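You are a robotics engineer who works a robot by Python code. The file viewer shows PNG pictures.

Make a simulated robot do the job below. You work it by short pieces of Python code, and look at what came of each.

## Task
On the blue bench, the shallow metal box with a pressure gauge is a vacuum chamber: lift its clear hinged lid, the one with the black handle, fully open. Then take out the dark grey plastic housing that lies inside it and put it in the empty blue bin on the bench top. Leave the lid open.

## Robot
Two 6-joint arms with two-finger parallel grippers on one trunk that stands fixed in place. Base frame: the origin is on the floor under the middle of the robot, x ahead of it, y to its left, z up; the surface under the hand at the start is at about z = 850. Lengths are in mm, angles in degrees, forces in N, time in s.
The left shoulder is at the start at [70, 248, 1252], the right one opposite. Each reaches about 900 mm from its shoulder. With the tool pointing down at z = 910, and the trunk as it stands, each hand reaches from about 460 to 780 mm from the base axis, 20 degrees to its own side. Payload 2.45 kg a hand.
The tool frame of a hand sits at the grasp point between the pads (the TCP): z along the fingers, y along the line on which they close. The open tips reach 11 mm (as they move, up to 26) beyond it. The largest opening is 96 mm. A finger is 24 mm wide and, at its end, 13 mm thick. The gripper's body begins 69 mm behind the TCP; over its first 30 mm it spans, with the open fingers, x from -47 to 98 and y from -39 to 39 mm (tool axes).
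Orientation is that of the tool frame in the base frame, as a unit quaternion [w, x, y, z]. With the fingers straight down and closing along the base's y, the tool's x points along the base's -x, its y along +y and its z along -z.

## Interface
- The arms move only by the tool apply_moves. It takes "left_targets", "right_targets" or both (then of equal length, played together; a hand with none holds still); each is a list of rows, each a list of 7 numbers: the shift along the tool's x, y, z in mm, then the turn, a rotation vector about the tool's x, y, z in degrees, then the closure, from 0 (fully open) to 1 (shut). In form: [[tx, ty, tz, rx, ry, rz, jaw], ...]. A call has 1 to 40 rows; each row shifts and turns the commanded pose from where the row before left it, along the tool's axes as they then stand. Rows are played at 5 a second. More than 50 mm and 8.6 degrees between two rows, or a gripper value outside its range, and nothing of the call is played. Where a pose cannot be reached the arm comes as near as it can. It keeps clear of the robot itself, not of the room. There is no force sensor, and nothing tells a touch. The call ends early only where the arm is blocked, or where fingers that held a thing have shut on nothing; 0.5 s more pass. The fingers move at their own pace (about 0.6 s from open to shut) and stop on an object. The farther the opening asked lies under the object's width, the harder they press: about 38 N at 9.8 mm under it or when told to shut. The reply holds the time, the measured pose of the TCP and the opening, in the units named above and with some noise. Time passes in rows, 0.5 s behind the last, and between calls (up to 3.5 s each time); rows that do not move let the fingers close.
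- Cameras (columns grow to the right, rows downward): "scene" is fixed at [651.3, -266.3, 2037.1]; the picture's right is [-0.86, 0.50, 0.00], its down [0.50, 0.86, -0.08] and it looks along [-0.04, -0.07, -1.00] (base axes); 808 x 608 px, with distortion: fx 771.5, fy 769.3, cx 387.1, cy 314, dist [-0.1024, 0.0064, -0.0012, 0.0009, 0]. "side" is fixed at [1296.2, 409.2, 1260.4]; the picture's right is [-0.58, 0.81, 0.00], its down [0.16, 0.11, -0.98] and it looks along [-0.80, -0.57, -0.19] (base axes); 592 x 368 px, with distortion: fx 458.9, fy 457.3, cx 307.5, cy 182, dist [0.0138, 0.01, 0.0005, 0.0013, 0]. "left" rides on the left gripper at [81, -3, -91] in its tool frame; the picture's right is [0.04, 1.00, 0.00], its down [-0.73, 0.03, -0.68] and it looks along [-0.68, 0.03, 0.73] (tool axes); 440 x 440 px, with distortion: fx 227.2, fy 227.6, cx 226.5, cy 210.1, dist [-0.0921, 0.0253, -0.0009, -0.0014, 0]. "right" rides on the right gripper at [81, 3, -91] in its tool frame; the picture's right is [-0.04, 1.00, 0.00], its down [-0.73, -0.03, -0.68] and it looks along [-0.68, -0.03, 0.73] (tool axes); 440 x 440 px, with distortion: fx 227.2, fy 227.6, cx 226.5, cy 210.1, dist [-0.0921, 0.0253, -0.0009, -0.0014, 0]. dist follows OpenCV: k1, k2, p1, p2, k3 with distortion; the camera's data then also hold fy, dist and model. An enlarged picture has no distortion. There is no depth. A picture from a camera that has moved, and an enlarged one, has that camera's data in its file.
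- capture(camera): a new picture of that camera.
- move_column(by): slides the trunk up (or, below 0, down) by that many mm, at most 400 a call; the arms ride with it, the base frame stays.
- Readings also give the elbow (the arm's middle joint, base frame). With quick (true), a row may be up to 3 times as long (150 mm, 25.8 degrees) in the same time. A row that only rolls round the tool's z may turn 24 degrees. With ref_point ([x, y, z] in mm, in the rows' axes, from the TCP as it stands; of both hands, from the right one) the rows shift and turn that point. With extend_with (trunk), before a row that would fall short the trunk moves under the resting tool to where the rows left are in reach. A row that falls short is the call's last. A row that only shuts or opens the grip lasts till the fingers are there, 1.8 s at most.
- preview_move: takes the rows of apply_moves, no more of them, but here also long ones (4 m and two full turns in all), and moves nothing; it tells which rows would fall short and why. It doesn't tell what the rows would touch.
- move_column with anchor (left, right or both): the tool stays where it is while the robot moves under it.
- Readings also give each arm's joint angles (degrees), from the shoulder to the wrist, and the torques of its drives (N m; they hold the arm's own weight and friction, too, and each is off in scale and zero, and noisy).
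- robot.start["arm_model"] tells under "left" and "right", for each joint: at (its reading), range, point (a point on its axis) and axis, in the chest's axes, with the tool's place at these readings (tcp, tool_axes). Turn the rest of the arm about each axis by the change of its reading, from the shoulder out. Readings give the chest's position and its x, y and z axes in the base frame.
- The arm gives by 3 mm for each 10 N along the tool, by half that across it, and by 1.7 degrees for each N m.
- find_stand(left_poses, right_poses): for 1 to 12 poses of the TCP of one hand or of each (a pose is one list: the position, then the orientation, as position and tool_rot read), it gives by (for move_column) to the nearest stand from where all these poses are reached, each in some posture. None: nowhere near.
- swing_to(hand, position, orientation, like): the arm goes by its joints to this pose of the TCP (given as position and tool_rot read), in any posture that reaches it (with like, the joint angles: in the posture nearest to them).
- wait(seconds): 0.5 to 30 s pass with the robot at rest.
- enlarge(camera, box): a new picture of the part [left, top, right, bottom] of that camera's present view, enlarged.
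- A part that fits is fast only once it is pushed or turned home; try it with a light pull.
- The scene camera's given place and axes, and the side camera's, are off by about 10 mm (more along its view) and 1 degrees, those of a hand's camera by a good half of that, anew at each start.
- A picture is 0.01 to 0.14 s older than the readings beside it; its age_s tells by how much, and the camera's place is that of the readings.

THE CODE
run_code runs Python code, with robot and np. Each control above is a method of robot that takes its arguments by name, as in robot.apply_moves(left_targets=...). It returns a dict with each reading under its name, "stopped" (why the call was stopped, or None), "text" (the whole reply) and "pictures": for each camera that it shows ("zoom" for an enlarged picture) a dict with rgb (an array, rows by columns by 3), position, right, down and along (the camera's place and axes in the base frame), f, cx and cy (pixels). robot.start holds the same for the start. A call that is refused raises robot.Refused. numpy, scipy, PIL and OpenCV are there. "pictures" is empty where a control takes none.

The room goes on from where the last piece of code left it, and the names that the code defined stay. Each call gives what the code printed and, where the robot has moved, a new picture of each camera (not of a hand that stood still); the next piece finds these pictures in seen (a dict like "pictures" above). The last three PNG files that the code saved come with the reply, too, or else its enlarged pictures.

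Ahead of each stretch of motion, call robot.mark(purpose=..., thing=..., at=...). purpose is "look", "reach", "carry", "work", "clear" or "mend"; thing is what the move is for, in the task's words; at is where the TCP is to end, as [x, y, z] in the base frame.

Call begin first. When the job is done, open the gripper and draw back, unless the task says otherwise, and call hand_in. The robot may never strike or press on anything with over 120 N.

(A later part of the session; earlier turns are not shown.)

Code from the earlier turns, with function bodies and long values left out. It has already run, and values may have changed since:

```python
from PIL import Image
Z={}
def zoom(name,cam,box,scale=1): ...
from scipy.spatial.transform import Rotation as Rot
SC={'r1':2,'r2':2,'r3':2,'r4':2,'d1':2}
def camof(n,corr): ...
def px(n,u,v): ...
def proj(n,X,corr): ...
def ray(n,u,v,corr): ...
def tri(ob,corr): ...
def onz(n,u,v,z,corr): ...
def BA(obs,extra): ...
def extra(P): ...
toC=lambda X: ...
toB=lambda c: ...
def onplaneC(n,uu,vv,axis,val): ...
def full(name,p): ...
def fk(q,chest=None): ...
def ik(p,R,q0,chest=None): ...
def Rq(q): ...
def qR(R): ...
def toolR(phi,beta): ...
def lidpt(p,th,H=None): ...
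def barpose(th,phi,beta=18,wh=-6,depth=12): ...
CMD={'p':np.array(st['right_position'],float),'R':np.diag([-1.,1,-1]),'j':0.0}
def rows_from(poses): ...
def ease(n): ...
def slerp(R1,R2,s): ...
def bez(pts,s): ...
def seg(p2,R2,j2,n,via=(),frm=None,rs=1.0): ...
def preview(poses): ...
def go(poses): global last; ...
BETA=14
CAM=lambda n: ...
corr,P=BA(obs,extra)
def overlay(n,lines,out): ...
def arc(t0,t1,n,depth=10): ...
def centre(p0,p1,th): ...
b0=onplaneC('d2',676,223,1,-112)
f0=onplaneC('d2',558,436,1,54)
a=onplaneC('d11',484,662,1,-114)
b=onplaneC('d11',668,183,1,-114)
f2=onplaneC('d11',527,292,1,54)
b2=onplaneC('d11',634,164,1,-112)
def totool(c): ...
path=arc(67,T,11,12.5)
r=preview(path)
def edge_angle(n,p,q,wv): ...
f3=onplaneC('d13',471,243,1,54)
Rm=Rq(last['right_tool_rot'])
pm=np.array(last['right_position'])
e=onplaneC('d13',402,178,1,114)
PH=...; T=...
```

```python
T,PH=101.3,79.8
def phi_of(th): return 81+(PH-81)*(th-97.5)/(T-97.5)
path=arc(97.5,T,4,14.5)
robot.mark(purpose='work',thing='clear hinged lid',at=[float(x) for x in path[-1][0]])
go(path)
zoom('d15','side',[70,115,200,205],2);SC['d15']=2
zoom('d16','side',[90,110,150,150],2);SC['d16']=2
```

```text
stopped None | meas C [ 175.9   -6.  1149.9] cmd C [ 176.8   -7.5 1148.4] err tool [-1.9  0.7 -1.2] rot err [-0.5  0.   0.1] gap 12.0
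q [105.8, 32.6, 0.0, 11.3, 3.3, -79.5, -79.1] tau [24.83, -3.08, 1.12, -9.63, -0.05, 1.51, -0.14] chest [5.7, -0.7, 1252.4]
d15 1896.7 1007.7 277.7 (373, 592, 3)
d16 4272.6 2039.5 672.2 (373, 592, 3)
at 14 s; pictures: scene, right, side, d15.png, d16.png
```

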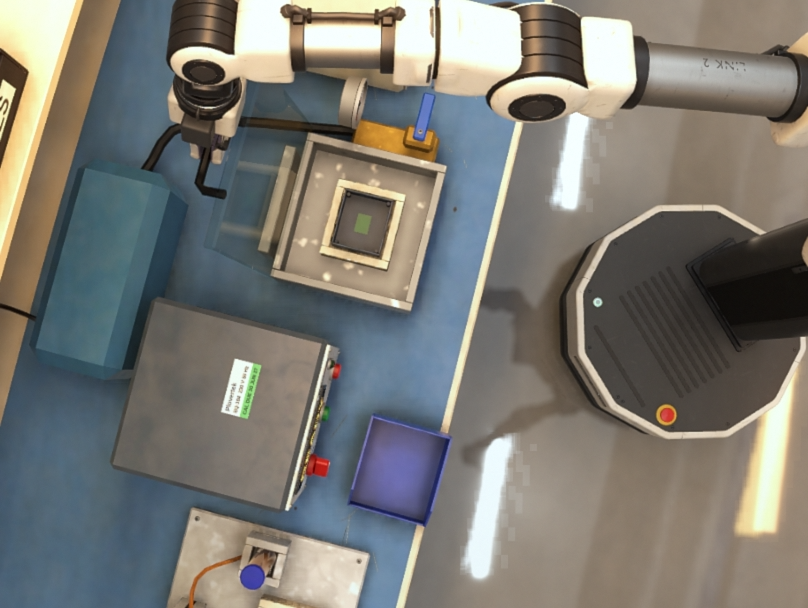

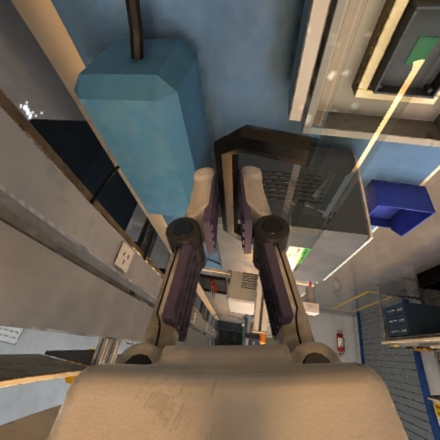

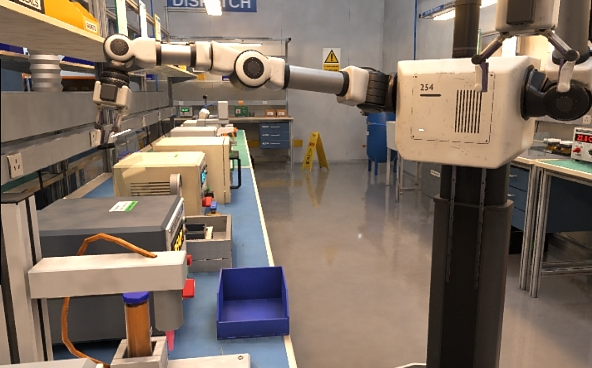

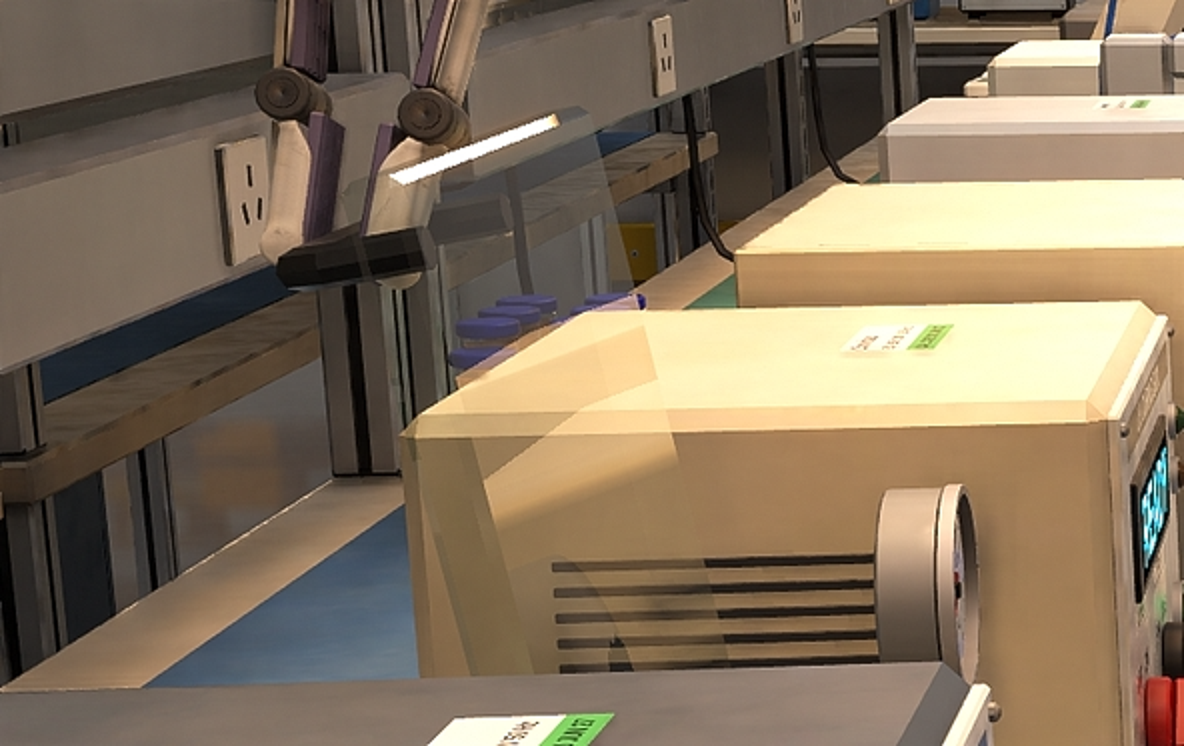

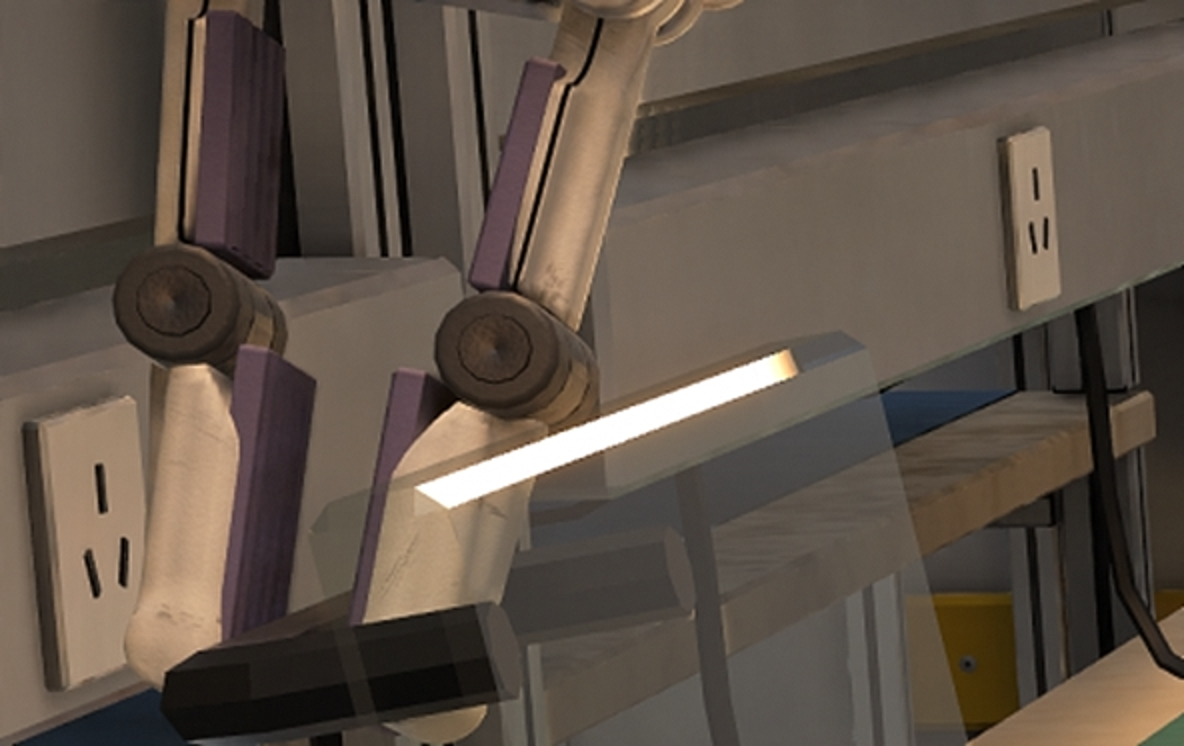

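```python
edge_angle('d15',(724,664),(592,115),-114)
pout=CMD['p']-62*CMD['R'][:,2]
robot.mark(purpose='clear',thing='black handle of the lid',at=[float(x) for x in pout])
go([(CMD['p']-3*CMD['R'][:,2],CMD['R'],0.82)])
zoom('q10','right',[170,120,320,270],2);SC['q10']=2
zoom('d17','side',[90,110,150,150],2);SC['d17']=2
preview(seg(pout,toolR(77.5,BETA),0.8,5))
```

```text
[ 102.9 -114.   987.9] [ 131.6 -114.  1164.1] 99.3
stopped None | meas C [ 177.5   -6.6 1150.7] cmd C [ 176.3   -8.2 1151.2] err tool [-1.4 -1.1  1.1] rot err [-0.2 -0.2  0.2] gap 17.7
q [107.6, 32.7, 0.0, 14.3, 2.4, -77.7, -79.2] tau [25.58, -3.97, 0.21, -9.2, 0.11, 0.72, 0.05] chest [6.3, -1.5, 1252.4]
q10 649.6 164.2 264.6 (440, 440, 3)
d17 4272.6 2039.5 672.2 (373, 592, 3)
rows 5 max step 17.5 0.7
every row is in reach
at 15 s; pictures: scene, right, side, q10.png, d17.png
```

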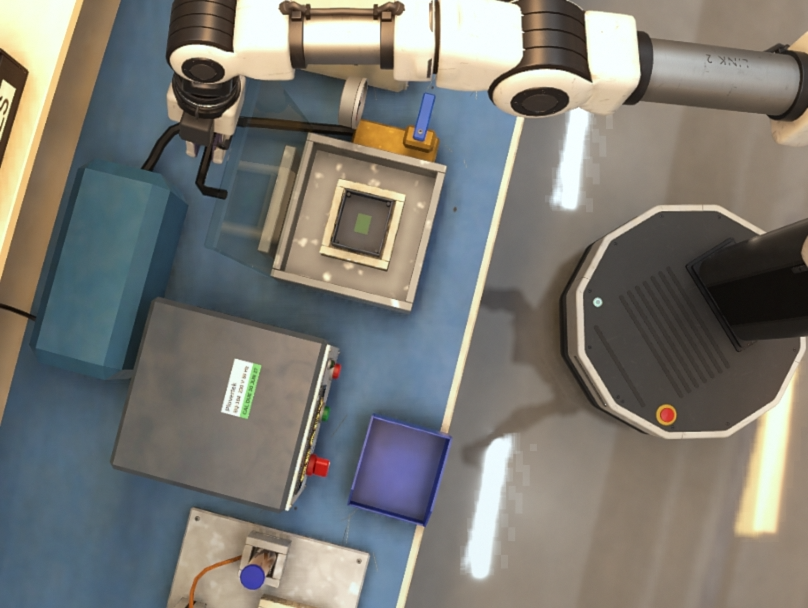

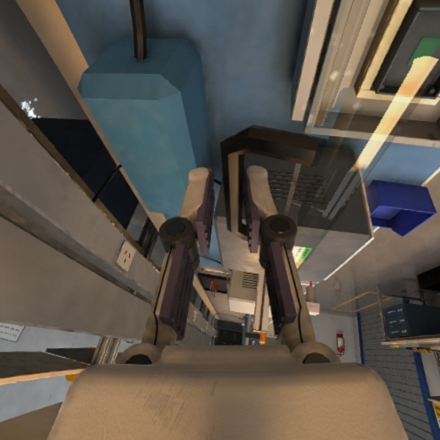

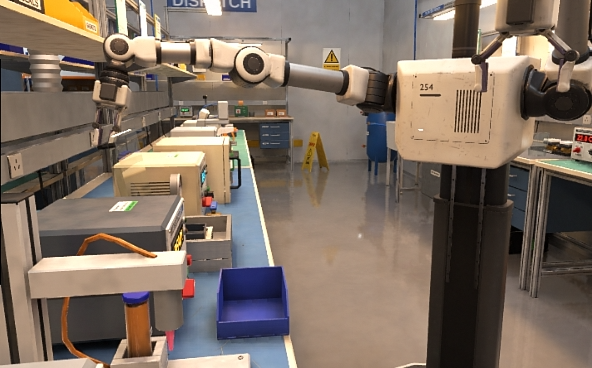

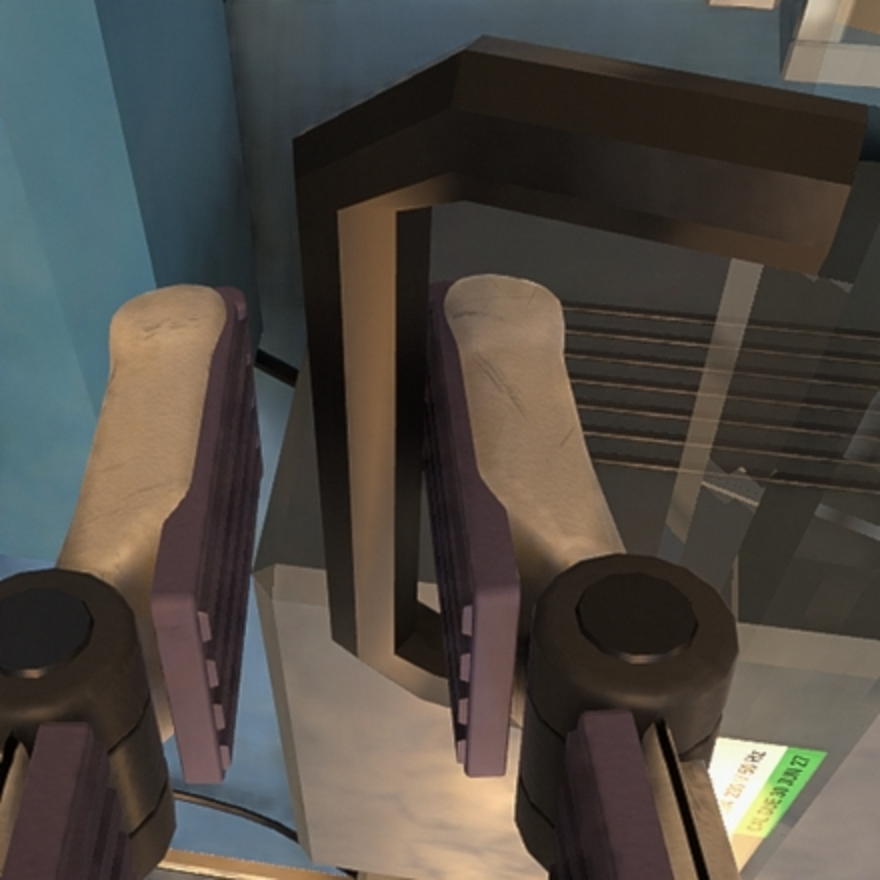

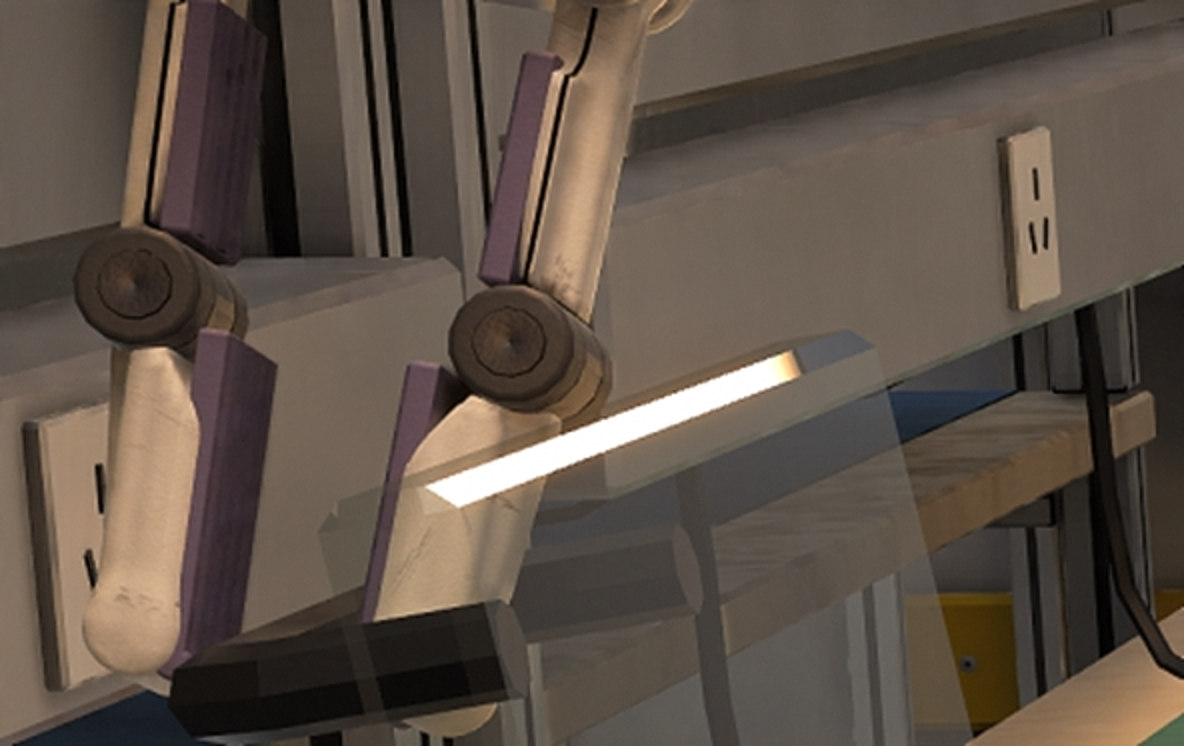

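```python
Rm=Rq(last['right_tool_rot']);pm=np.array(last['right_position'])
def bar_y(n,L,Rr,xs=(15,0,-15)):
    # planes through camera and the two outline edges, in tool axes (camera is fixed on the tool)
    p=Z[n];o,Rcam,_=camof('q10',corr);Rt=Rm.T@Rcam;ot=Rm.T@(o-pm)
    def d(uv): a,b=px(n,*uv);return Rt@np.array([(a-p['cx'])/p['f'],(b-p['cy'])/p['f'],1])
    out=[]
    for E in (L,Rr):
        nn=np.cross(d(E[0]),d(E[1]));out.append(nn/np.linalg.norm(nn))
    return ot,out
for n,L,Rr,zz in (('q8',[(398,100),(434,418)],[(486,140),(485,380)],15),('q10',[(293,140),(332,638)],[(431,210),(418,600)],16.5)):
    ot,ns=bar_y(n,L,Rr)
    print(n,[round(ot[1]-(nn[0]*(0-ot[0])+nn[2]*(zz-ot[2]))/nn[1],2) for nn in ns])
zoom('q11','right',[200,165,274,239],2);SC['q11']=2
zoom('s10','scene',[160,110,295,210],1)
zoom('d18','side',[90,110,150,150],2);SC['d18']=2
im=Z['q11']['rgb'].astype(float);Image.fromarray((255*(im/255)**0.5).astype(np.uint8)).resize((880,880),Image.BICUBIC).save('q11.png')
```

```text
q8 [np.float64(-4.28), np.float64(7.02)]
q10 [np.float64(-1.31), np.float64(10.36)]
q11 1341.7 157.0 267.9 (440, 440, 3)
s10 4497.7 1346.6 1215.3 (609, 808, 3)
d18 4272.6 2039.5 672.2 (373, 592, 3)
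at 15 s; pictures: s10.png, d18.png, q11.png
```

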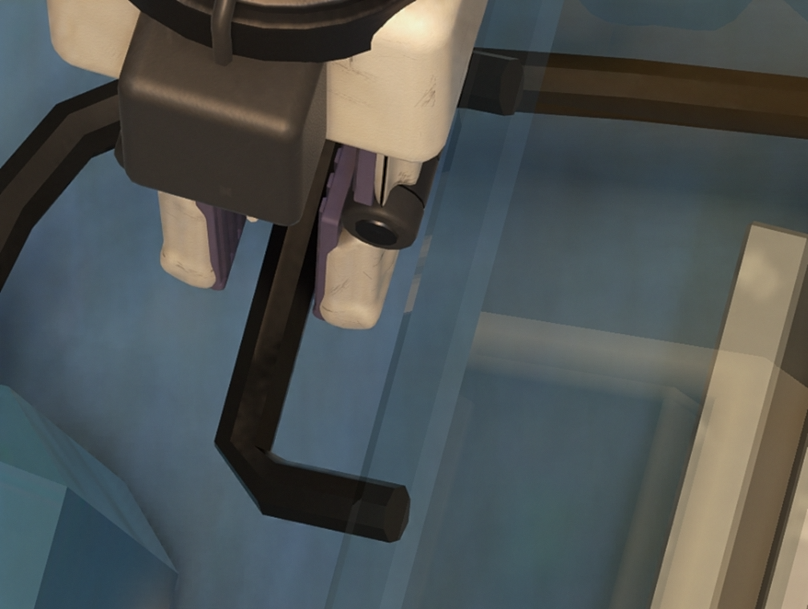

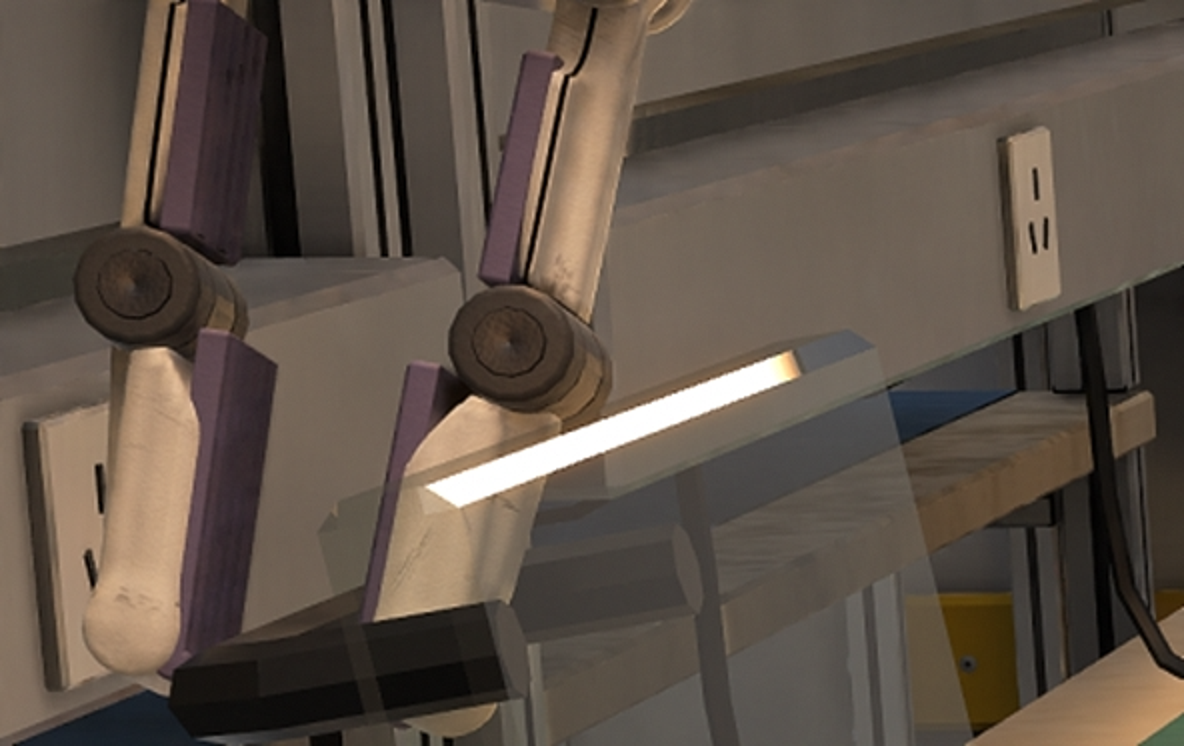

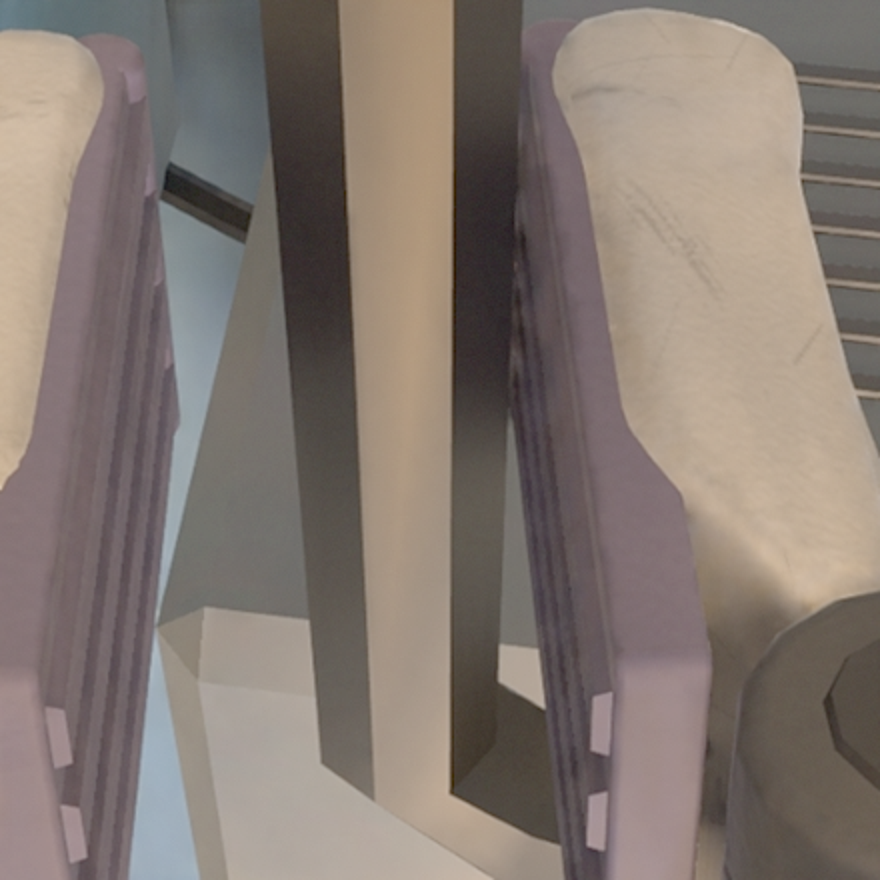

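```python
R=toolR(80.6,BETA)
go([(CMD['p']-2*CMD['R'][:,2]+3.2*CMD['R'][:,1],R,0.82)])
zoom('q12','right',[200,165,274,239],2);SC['q12']=2
zoom('s11','scene',[160,110,295,210],1)
zoom('d19','side',[90,110,150,150],2);SC['d19']=2
im=Z['q12']['rgb'].astype(float);Image.fromarray((255*(im/255)**0.5).astype(np.uint8)).resize((880,880),Image.BICUBIC).save('q12.png')
```

```text
stopped None | meas C [ 174.9   -8.9 1152.8] cmd C [ 172.8   -8.7 1152.6] err tool [ 0.2 -2.1  0.1] rot err [-0.  -0.1 -0. ] gap 17.7
q [107.7, 32.7, 0.0, 14.1, 2.3, -78.5, -79.0] tau [24.88, -4.36, 0.76, -7.82, 0.17, 0.14, -0.02] chest [6.5, -1.7, 1252.4]
q12 1341.7 157.0 267.9 (440, 440, 3)
s11 4497.7 1346.6 1215.3 (609, 808, 3)
d19 4272.6 2039.5 672.2 (373, 592, 3)
at 16 s; pictures: scene, side, s11.png, d19.png, q12.png
```

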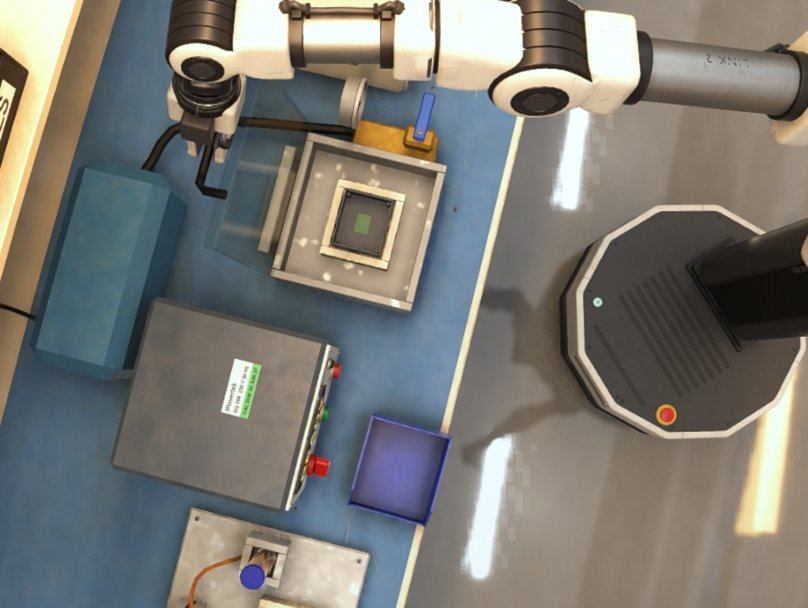

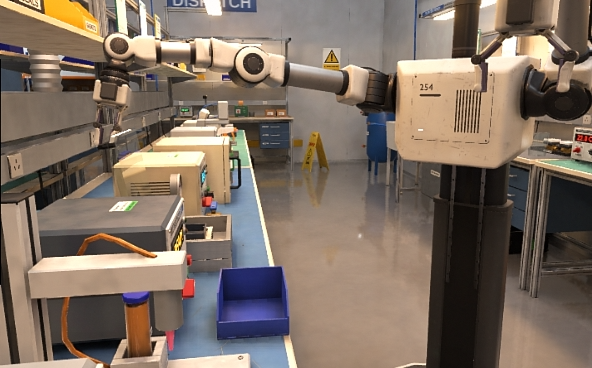

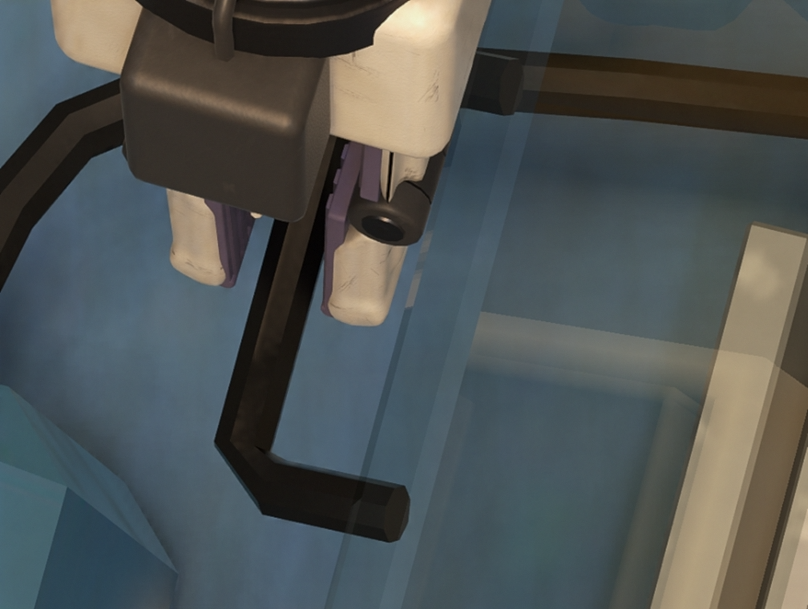

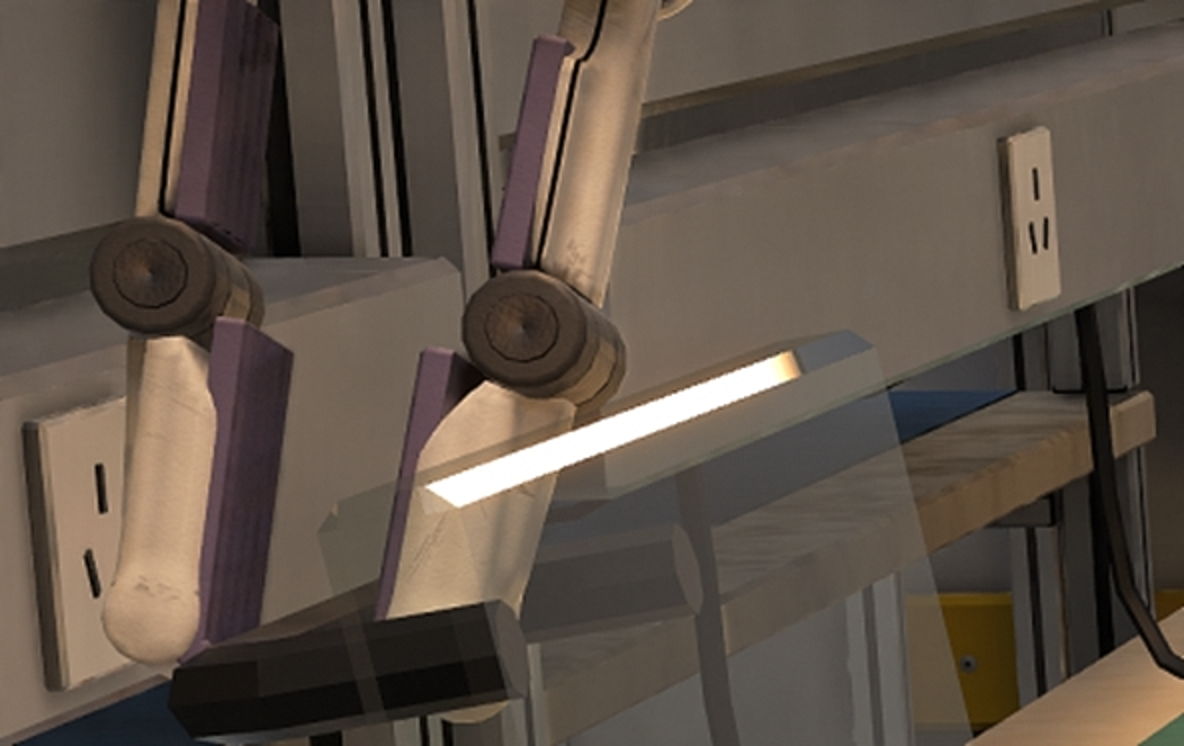

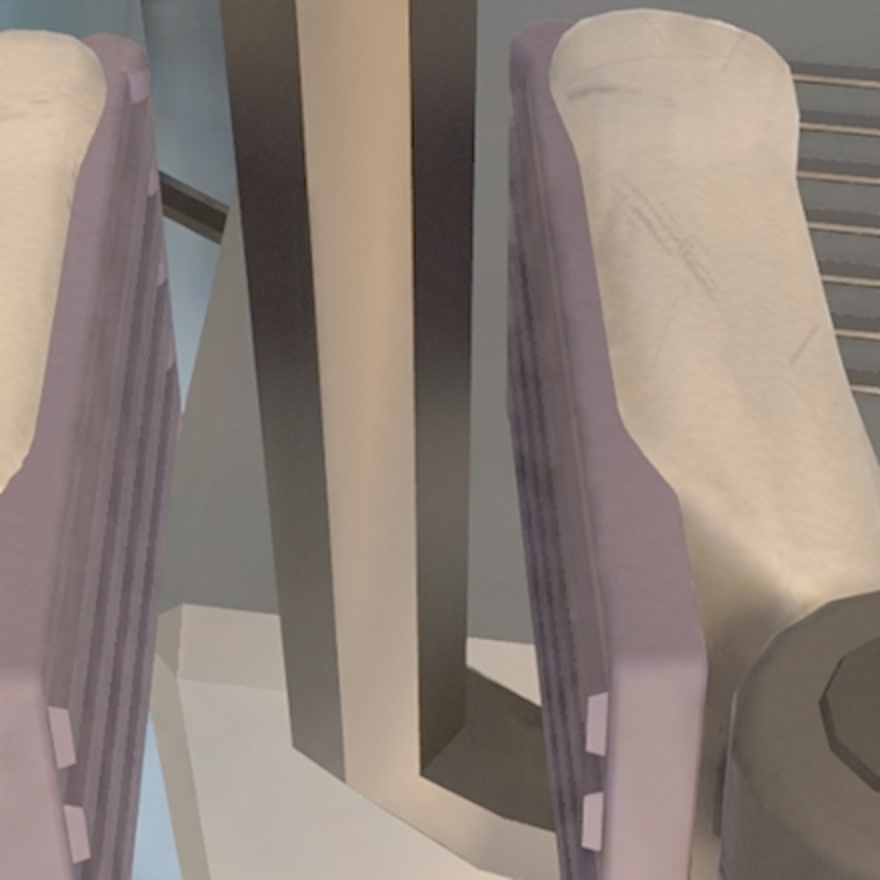

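```python
from scipy.interpolate import CubicSpline,PchipInterpolator
def spline(wps,n):
    # wps: list of (pos, R, jaw); starts from CMD
    W=[(CMD['p'],CMD['R'],CMD['j'])]+wps
    Pp=np.array([w[0] for w in W]);d=np.r_[0,np.cumsum(np.linalg.norm(np.diff(Pp,axis=0),axis=1))];d/=d[-1]
    cs=PchipInterpolator(d,Pp);R0=W[0][1]
    rv=PchipInterpolator(d,np.array([Rot.from_matrix(R0.T@w[1]).as_rotvec() for w in W]))
    return [(cs(s),R0@Rot.from_rotvec(rv(s)).as_matrix(),float(np.interp(s,d,[w[2] for w in W]))) for s in ease(n)]
J=0.82
wps=[(toB([168,-15,1182]),toolR(79.5,14),J),(toB([161,-19,1207]),toolR(78,13),J),(toB([143,-18,1218]),toolR(78,11),J),(toB([112,-13,1216]),toolR(78,7),J),(toB([95,-8,1197]),toolR(78,3),J),(toB([94,-5,1172]),toolR(78,0),J),(toB([99,-4,1162]),toolR(78,0),J)]
path=spline(wps,13)
path+=[(toB([102.5,-4,1161.4]),toolR(78,0),J),(toB([106,-4,1160.8]),toolR(78,0),J),(toB([108,-4,1160.5]),toolR(78,0),J)]
r=preview(path)
if 'every row' in r['text']:
    robot.mark(purpose='work',thing='clear hinged lid',at=[float(x) for x in path[-1][0]])
    go(path)
    zoom('s12','scene',[160,110,295,210],1)
    zoom('d20','side',[90,110,150,150],2);SC['d20']=2
    zoom('d21','side',[70,115,200,205],2);SC['d21']=2
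```

```text
rows 16 max step 20.2 2.8
every row is in reach
stopped None | meas C [ 107.3   -4.  1161.1] cmd C [ 108.    -4.  1160.5] err tool [-0.   0.6 -0.7] rot err [-0.2 -0.1 -0. ] gap 17.7
q [130.8, 29.2, 0.0, 57.6, -26.4, -60.0, -58.5] tau [22.64, -7.84, -0.16, -7.52, -0.3, 0.61, 0.03] chest [5.8, 0.0, 1251.8]
s12 4497.7 1346.6 1215.3 (609, 808, 3)
d20 4272.6 2039.5 672.2 (373, 592, 3)
d21 1896.7 1007.7 277.7 (373, 592, 3)
at 19 s; pictures: scene, right, side, s12.png, d20.png, d21.png
```

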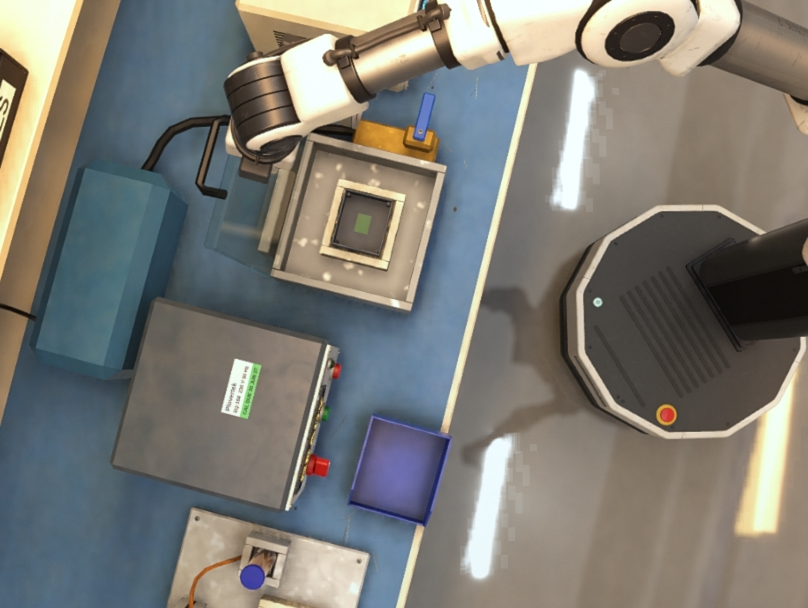

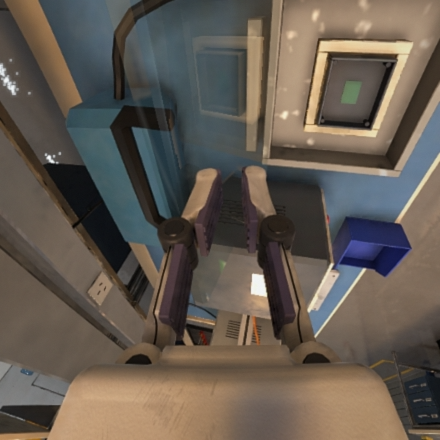

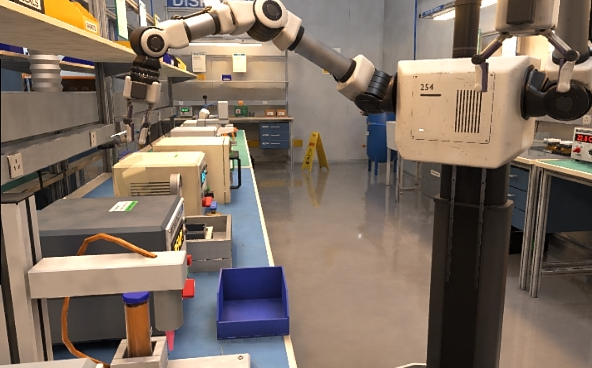

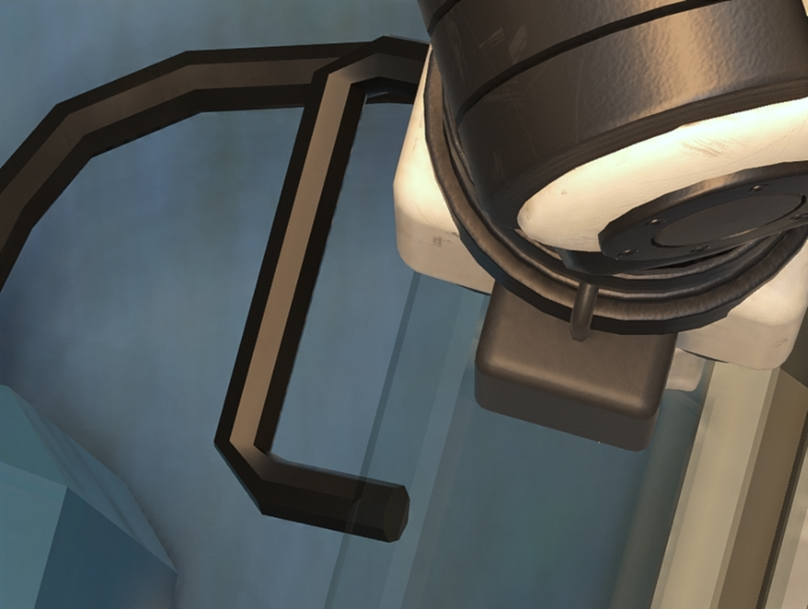

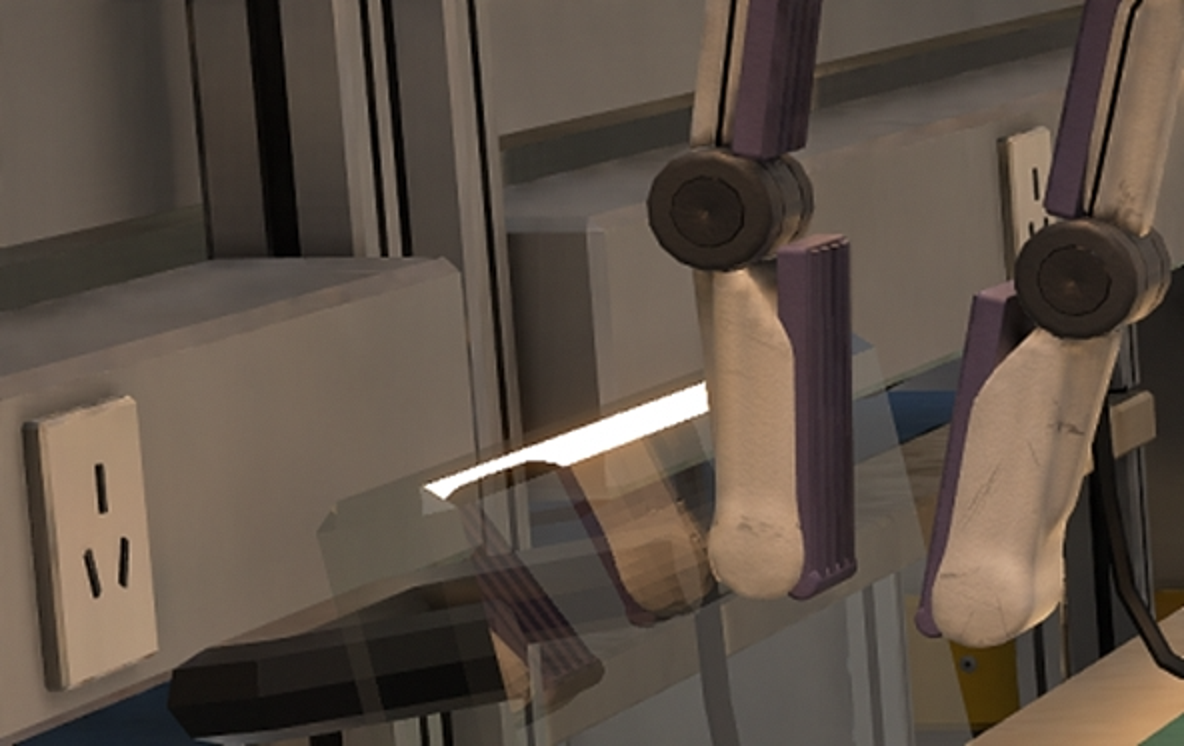

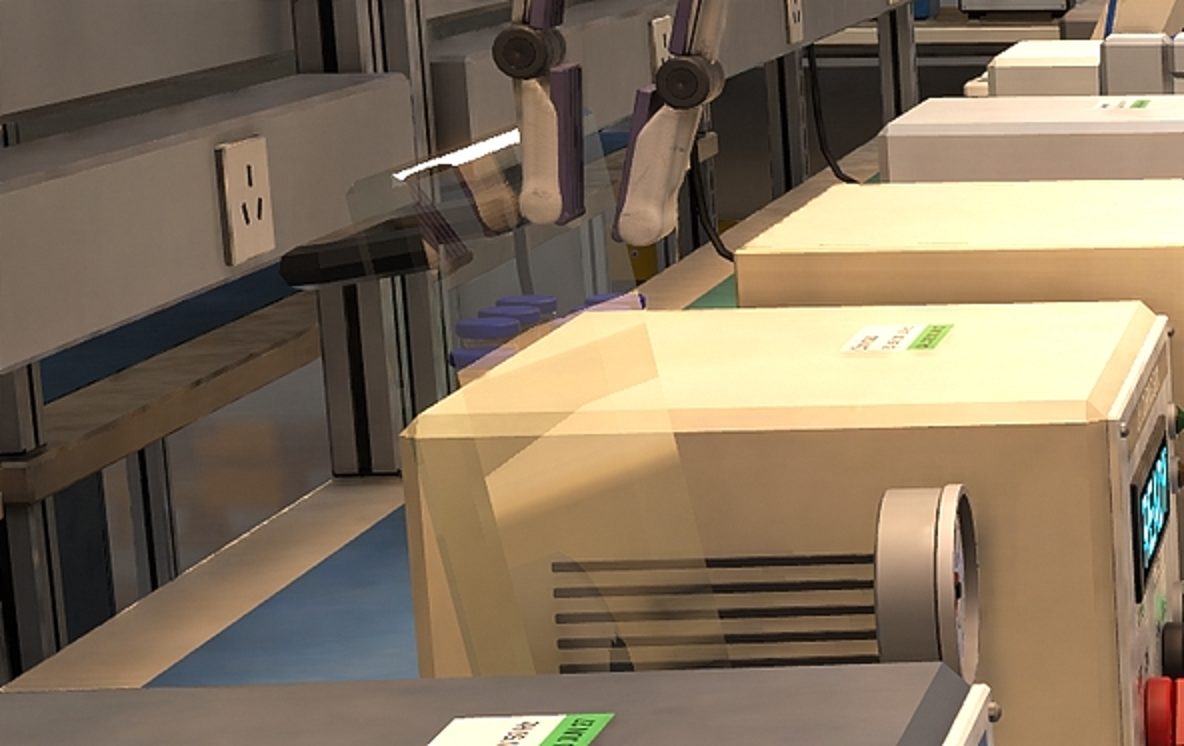

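```python
R=toolR(78,0)
path=[(toB([109.5,-4,1160.5]),R,0.93),(toB([111.5,-4,1160.5]),R,1.0),(toB([113,-4,1160.3]),R,1.0),(toB([114.7,-4,1160.1]),R,1.0)]
robot.mark(purpose='work',thing='clear hinged lid',at=[float(x) for x in path[-1][0]])
go(path)
zoom('s13','scene',[160,110,295,210],1)
zoom('d22','side',[90,110,150,150],2);SC['d22']=2
```

```text
stopped None | meas C [ 114.2   -2.7 1161.3] cmd C [ 114.7   -4.  1160.1] err tool [-1.3  0.2 -1.3] rot err [-0.5  0.2 -0.2] gap 0.0
q [129.2, 29.2, 0.0, 54.6, -25.0, -61.5, -60.1] tau [23.9, -6.6, 0.47, -8.65, -0.79, 0.98, 0.04] chest [5.9, 0.5, 1251.8]
s13 4497.7 1346.6 1215.3 (609, 808, 3)
d22 4272.6 2039.5 672.2 (373, 592, 3)
at 21 s; pictures: scene, right, side, s13.png, d22.png
```

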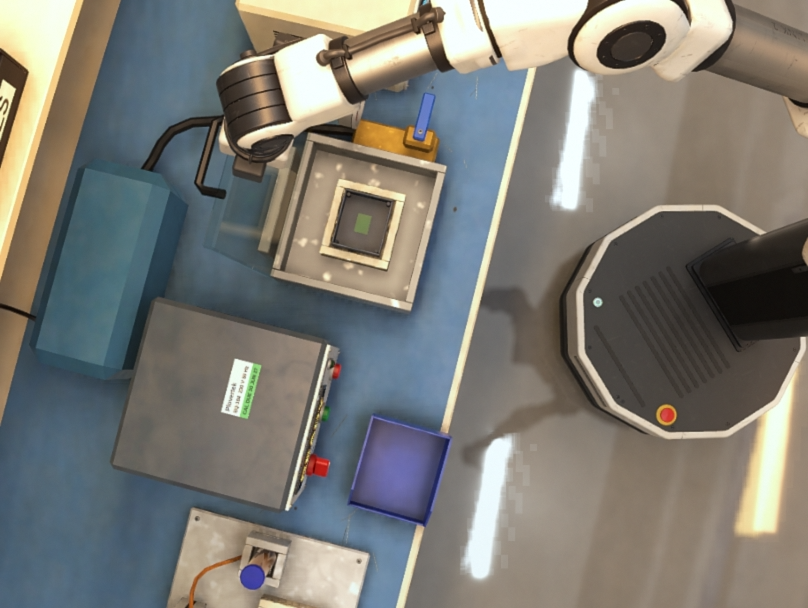

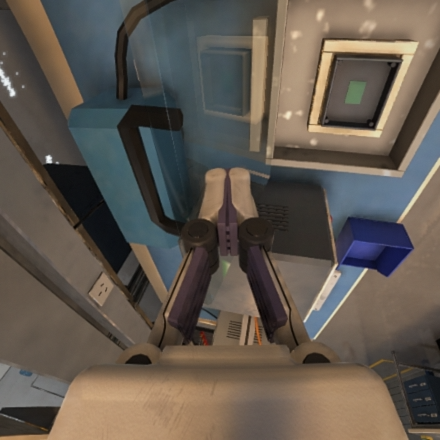

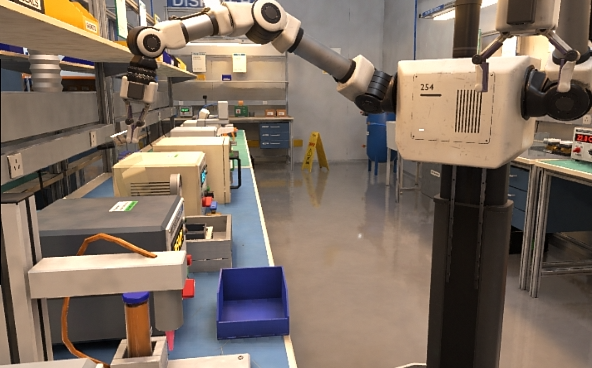

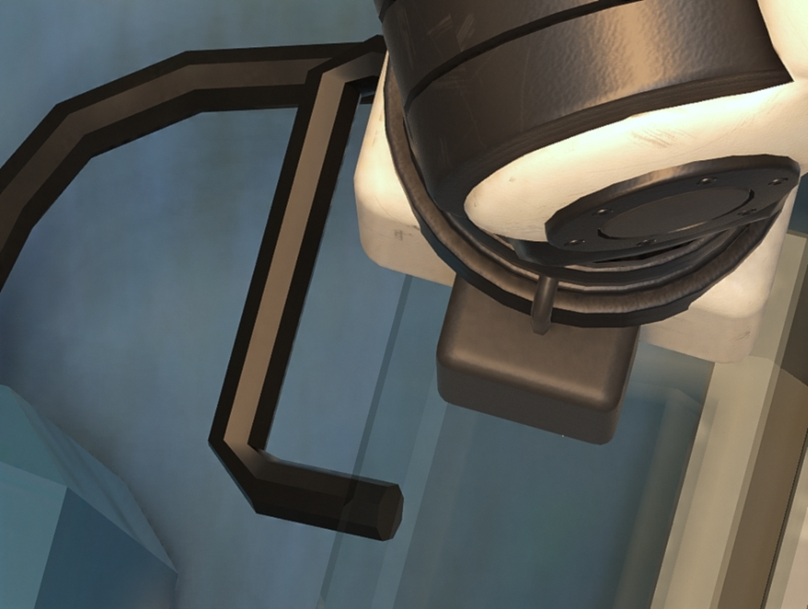

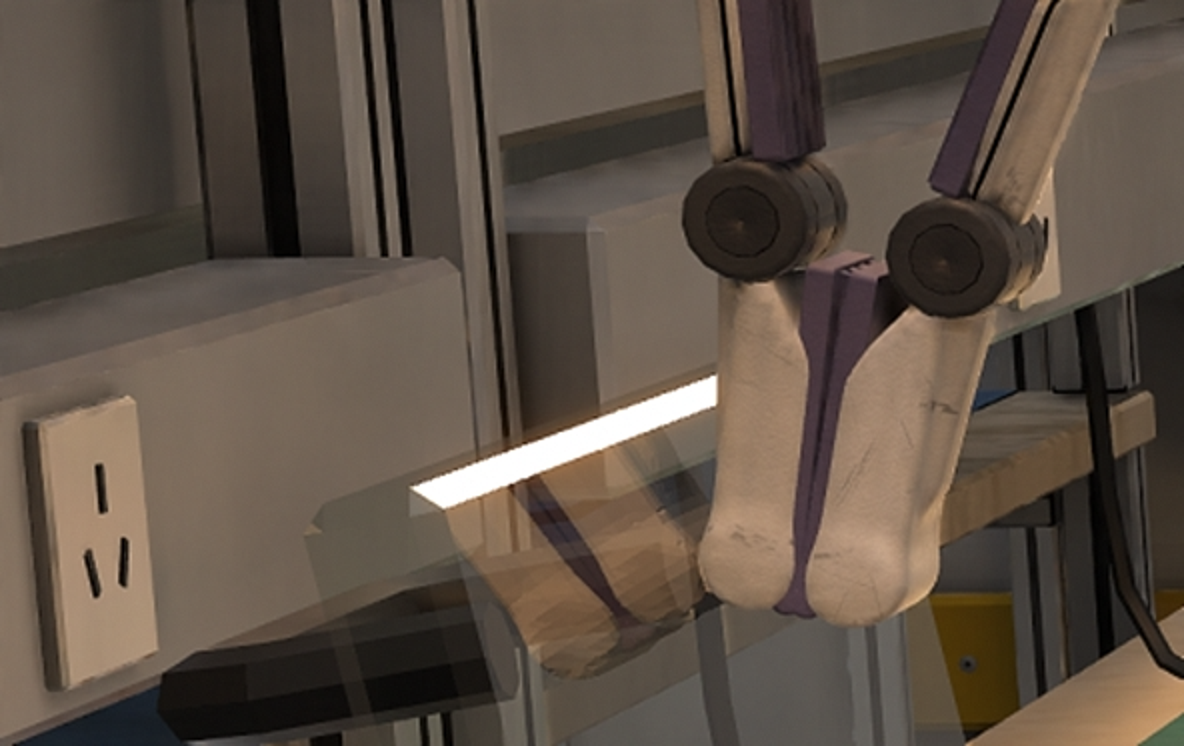

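```python
P0=np.array([114.7,1160.1])
def pushpose(d):
    c=lidpt(P0,d);return (toB([c[0],-4,c[1]]),toolR(78,0),1.0)
path=[pushpose(d) for d in (0.6,1.2,1.7)]
robot.mark(purpose='work',thing='clear hinged lid',at=[float(x) for x in path[-1][0]])
go(path)
zoom('s14','scene',[160,110,295,210],1)
zoom('d23','side',[90,110,150,150],2);SC['d23']=2
```

```text
stopped None | meas C [ 115.    -4.3 1160.3] cmd C [ 121.    -4.  1159.9] err tool [ 0.3  5.7 -1.7] rot err [-1.   0.1 -0. ] gap 0.0
q [127.7, 29.0, 0.0, 52.1, -23.6, -63.1, -61.3] tau [25.72, -6.35, 0.33, -13.58, -1.7, 3.73, 0.04] chest [3.0, 2.0, 1251.4]
s14 4497.7 1346.6 1215.3 (609, 808, 3)
d23 4272.6 2039.5 672.2 (373, 592, 3)
at 21 s; pictures: scene, side, s14.png, d23.png
```

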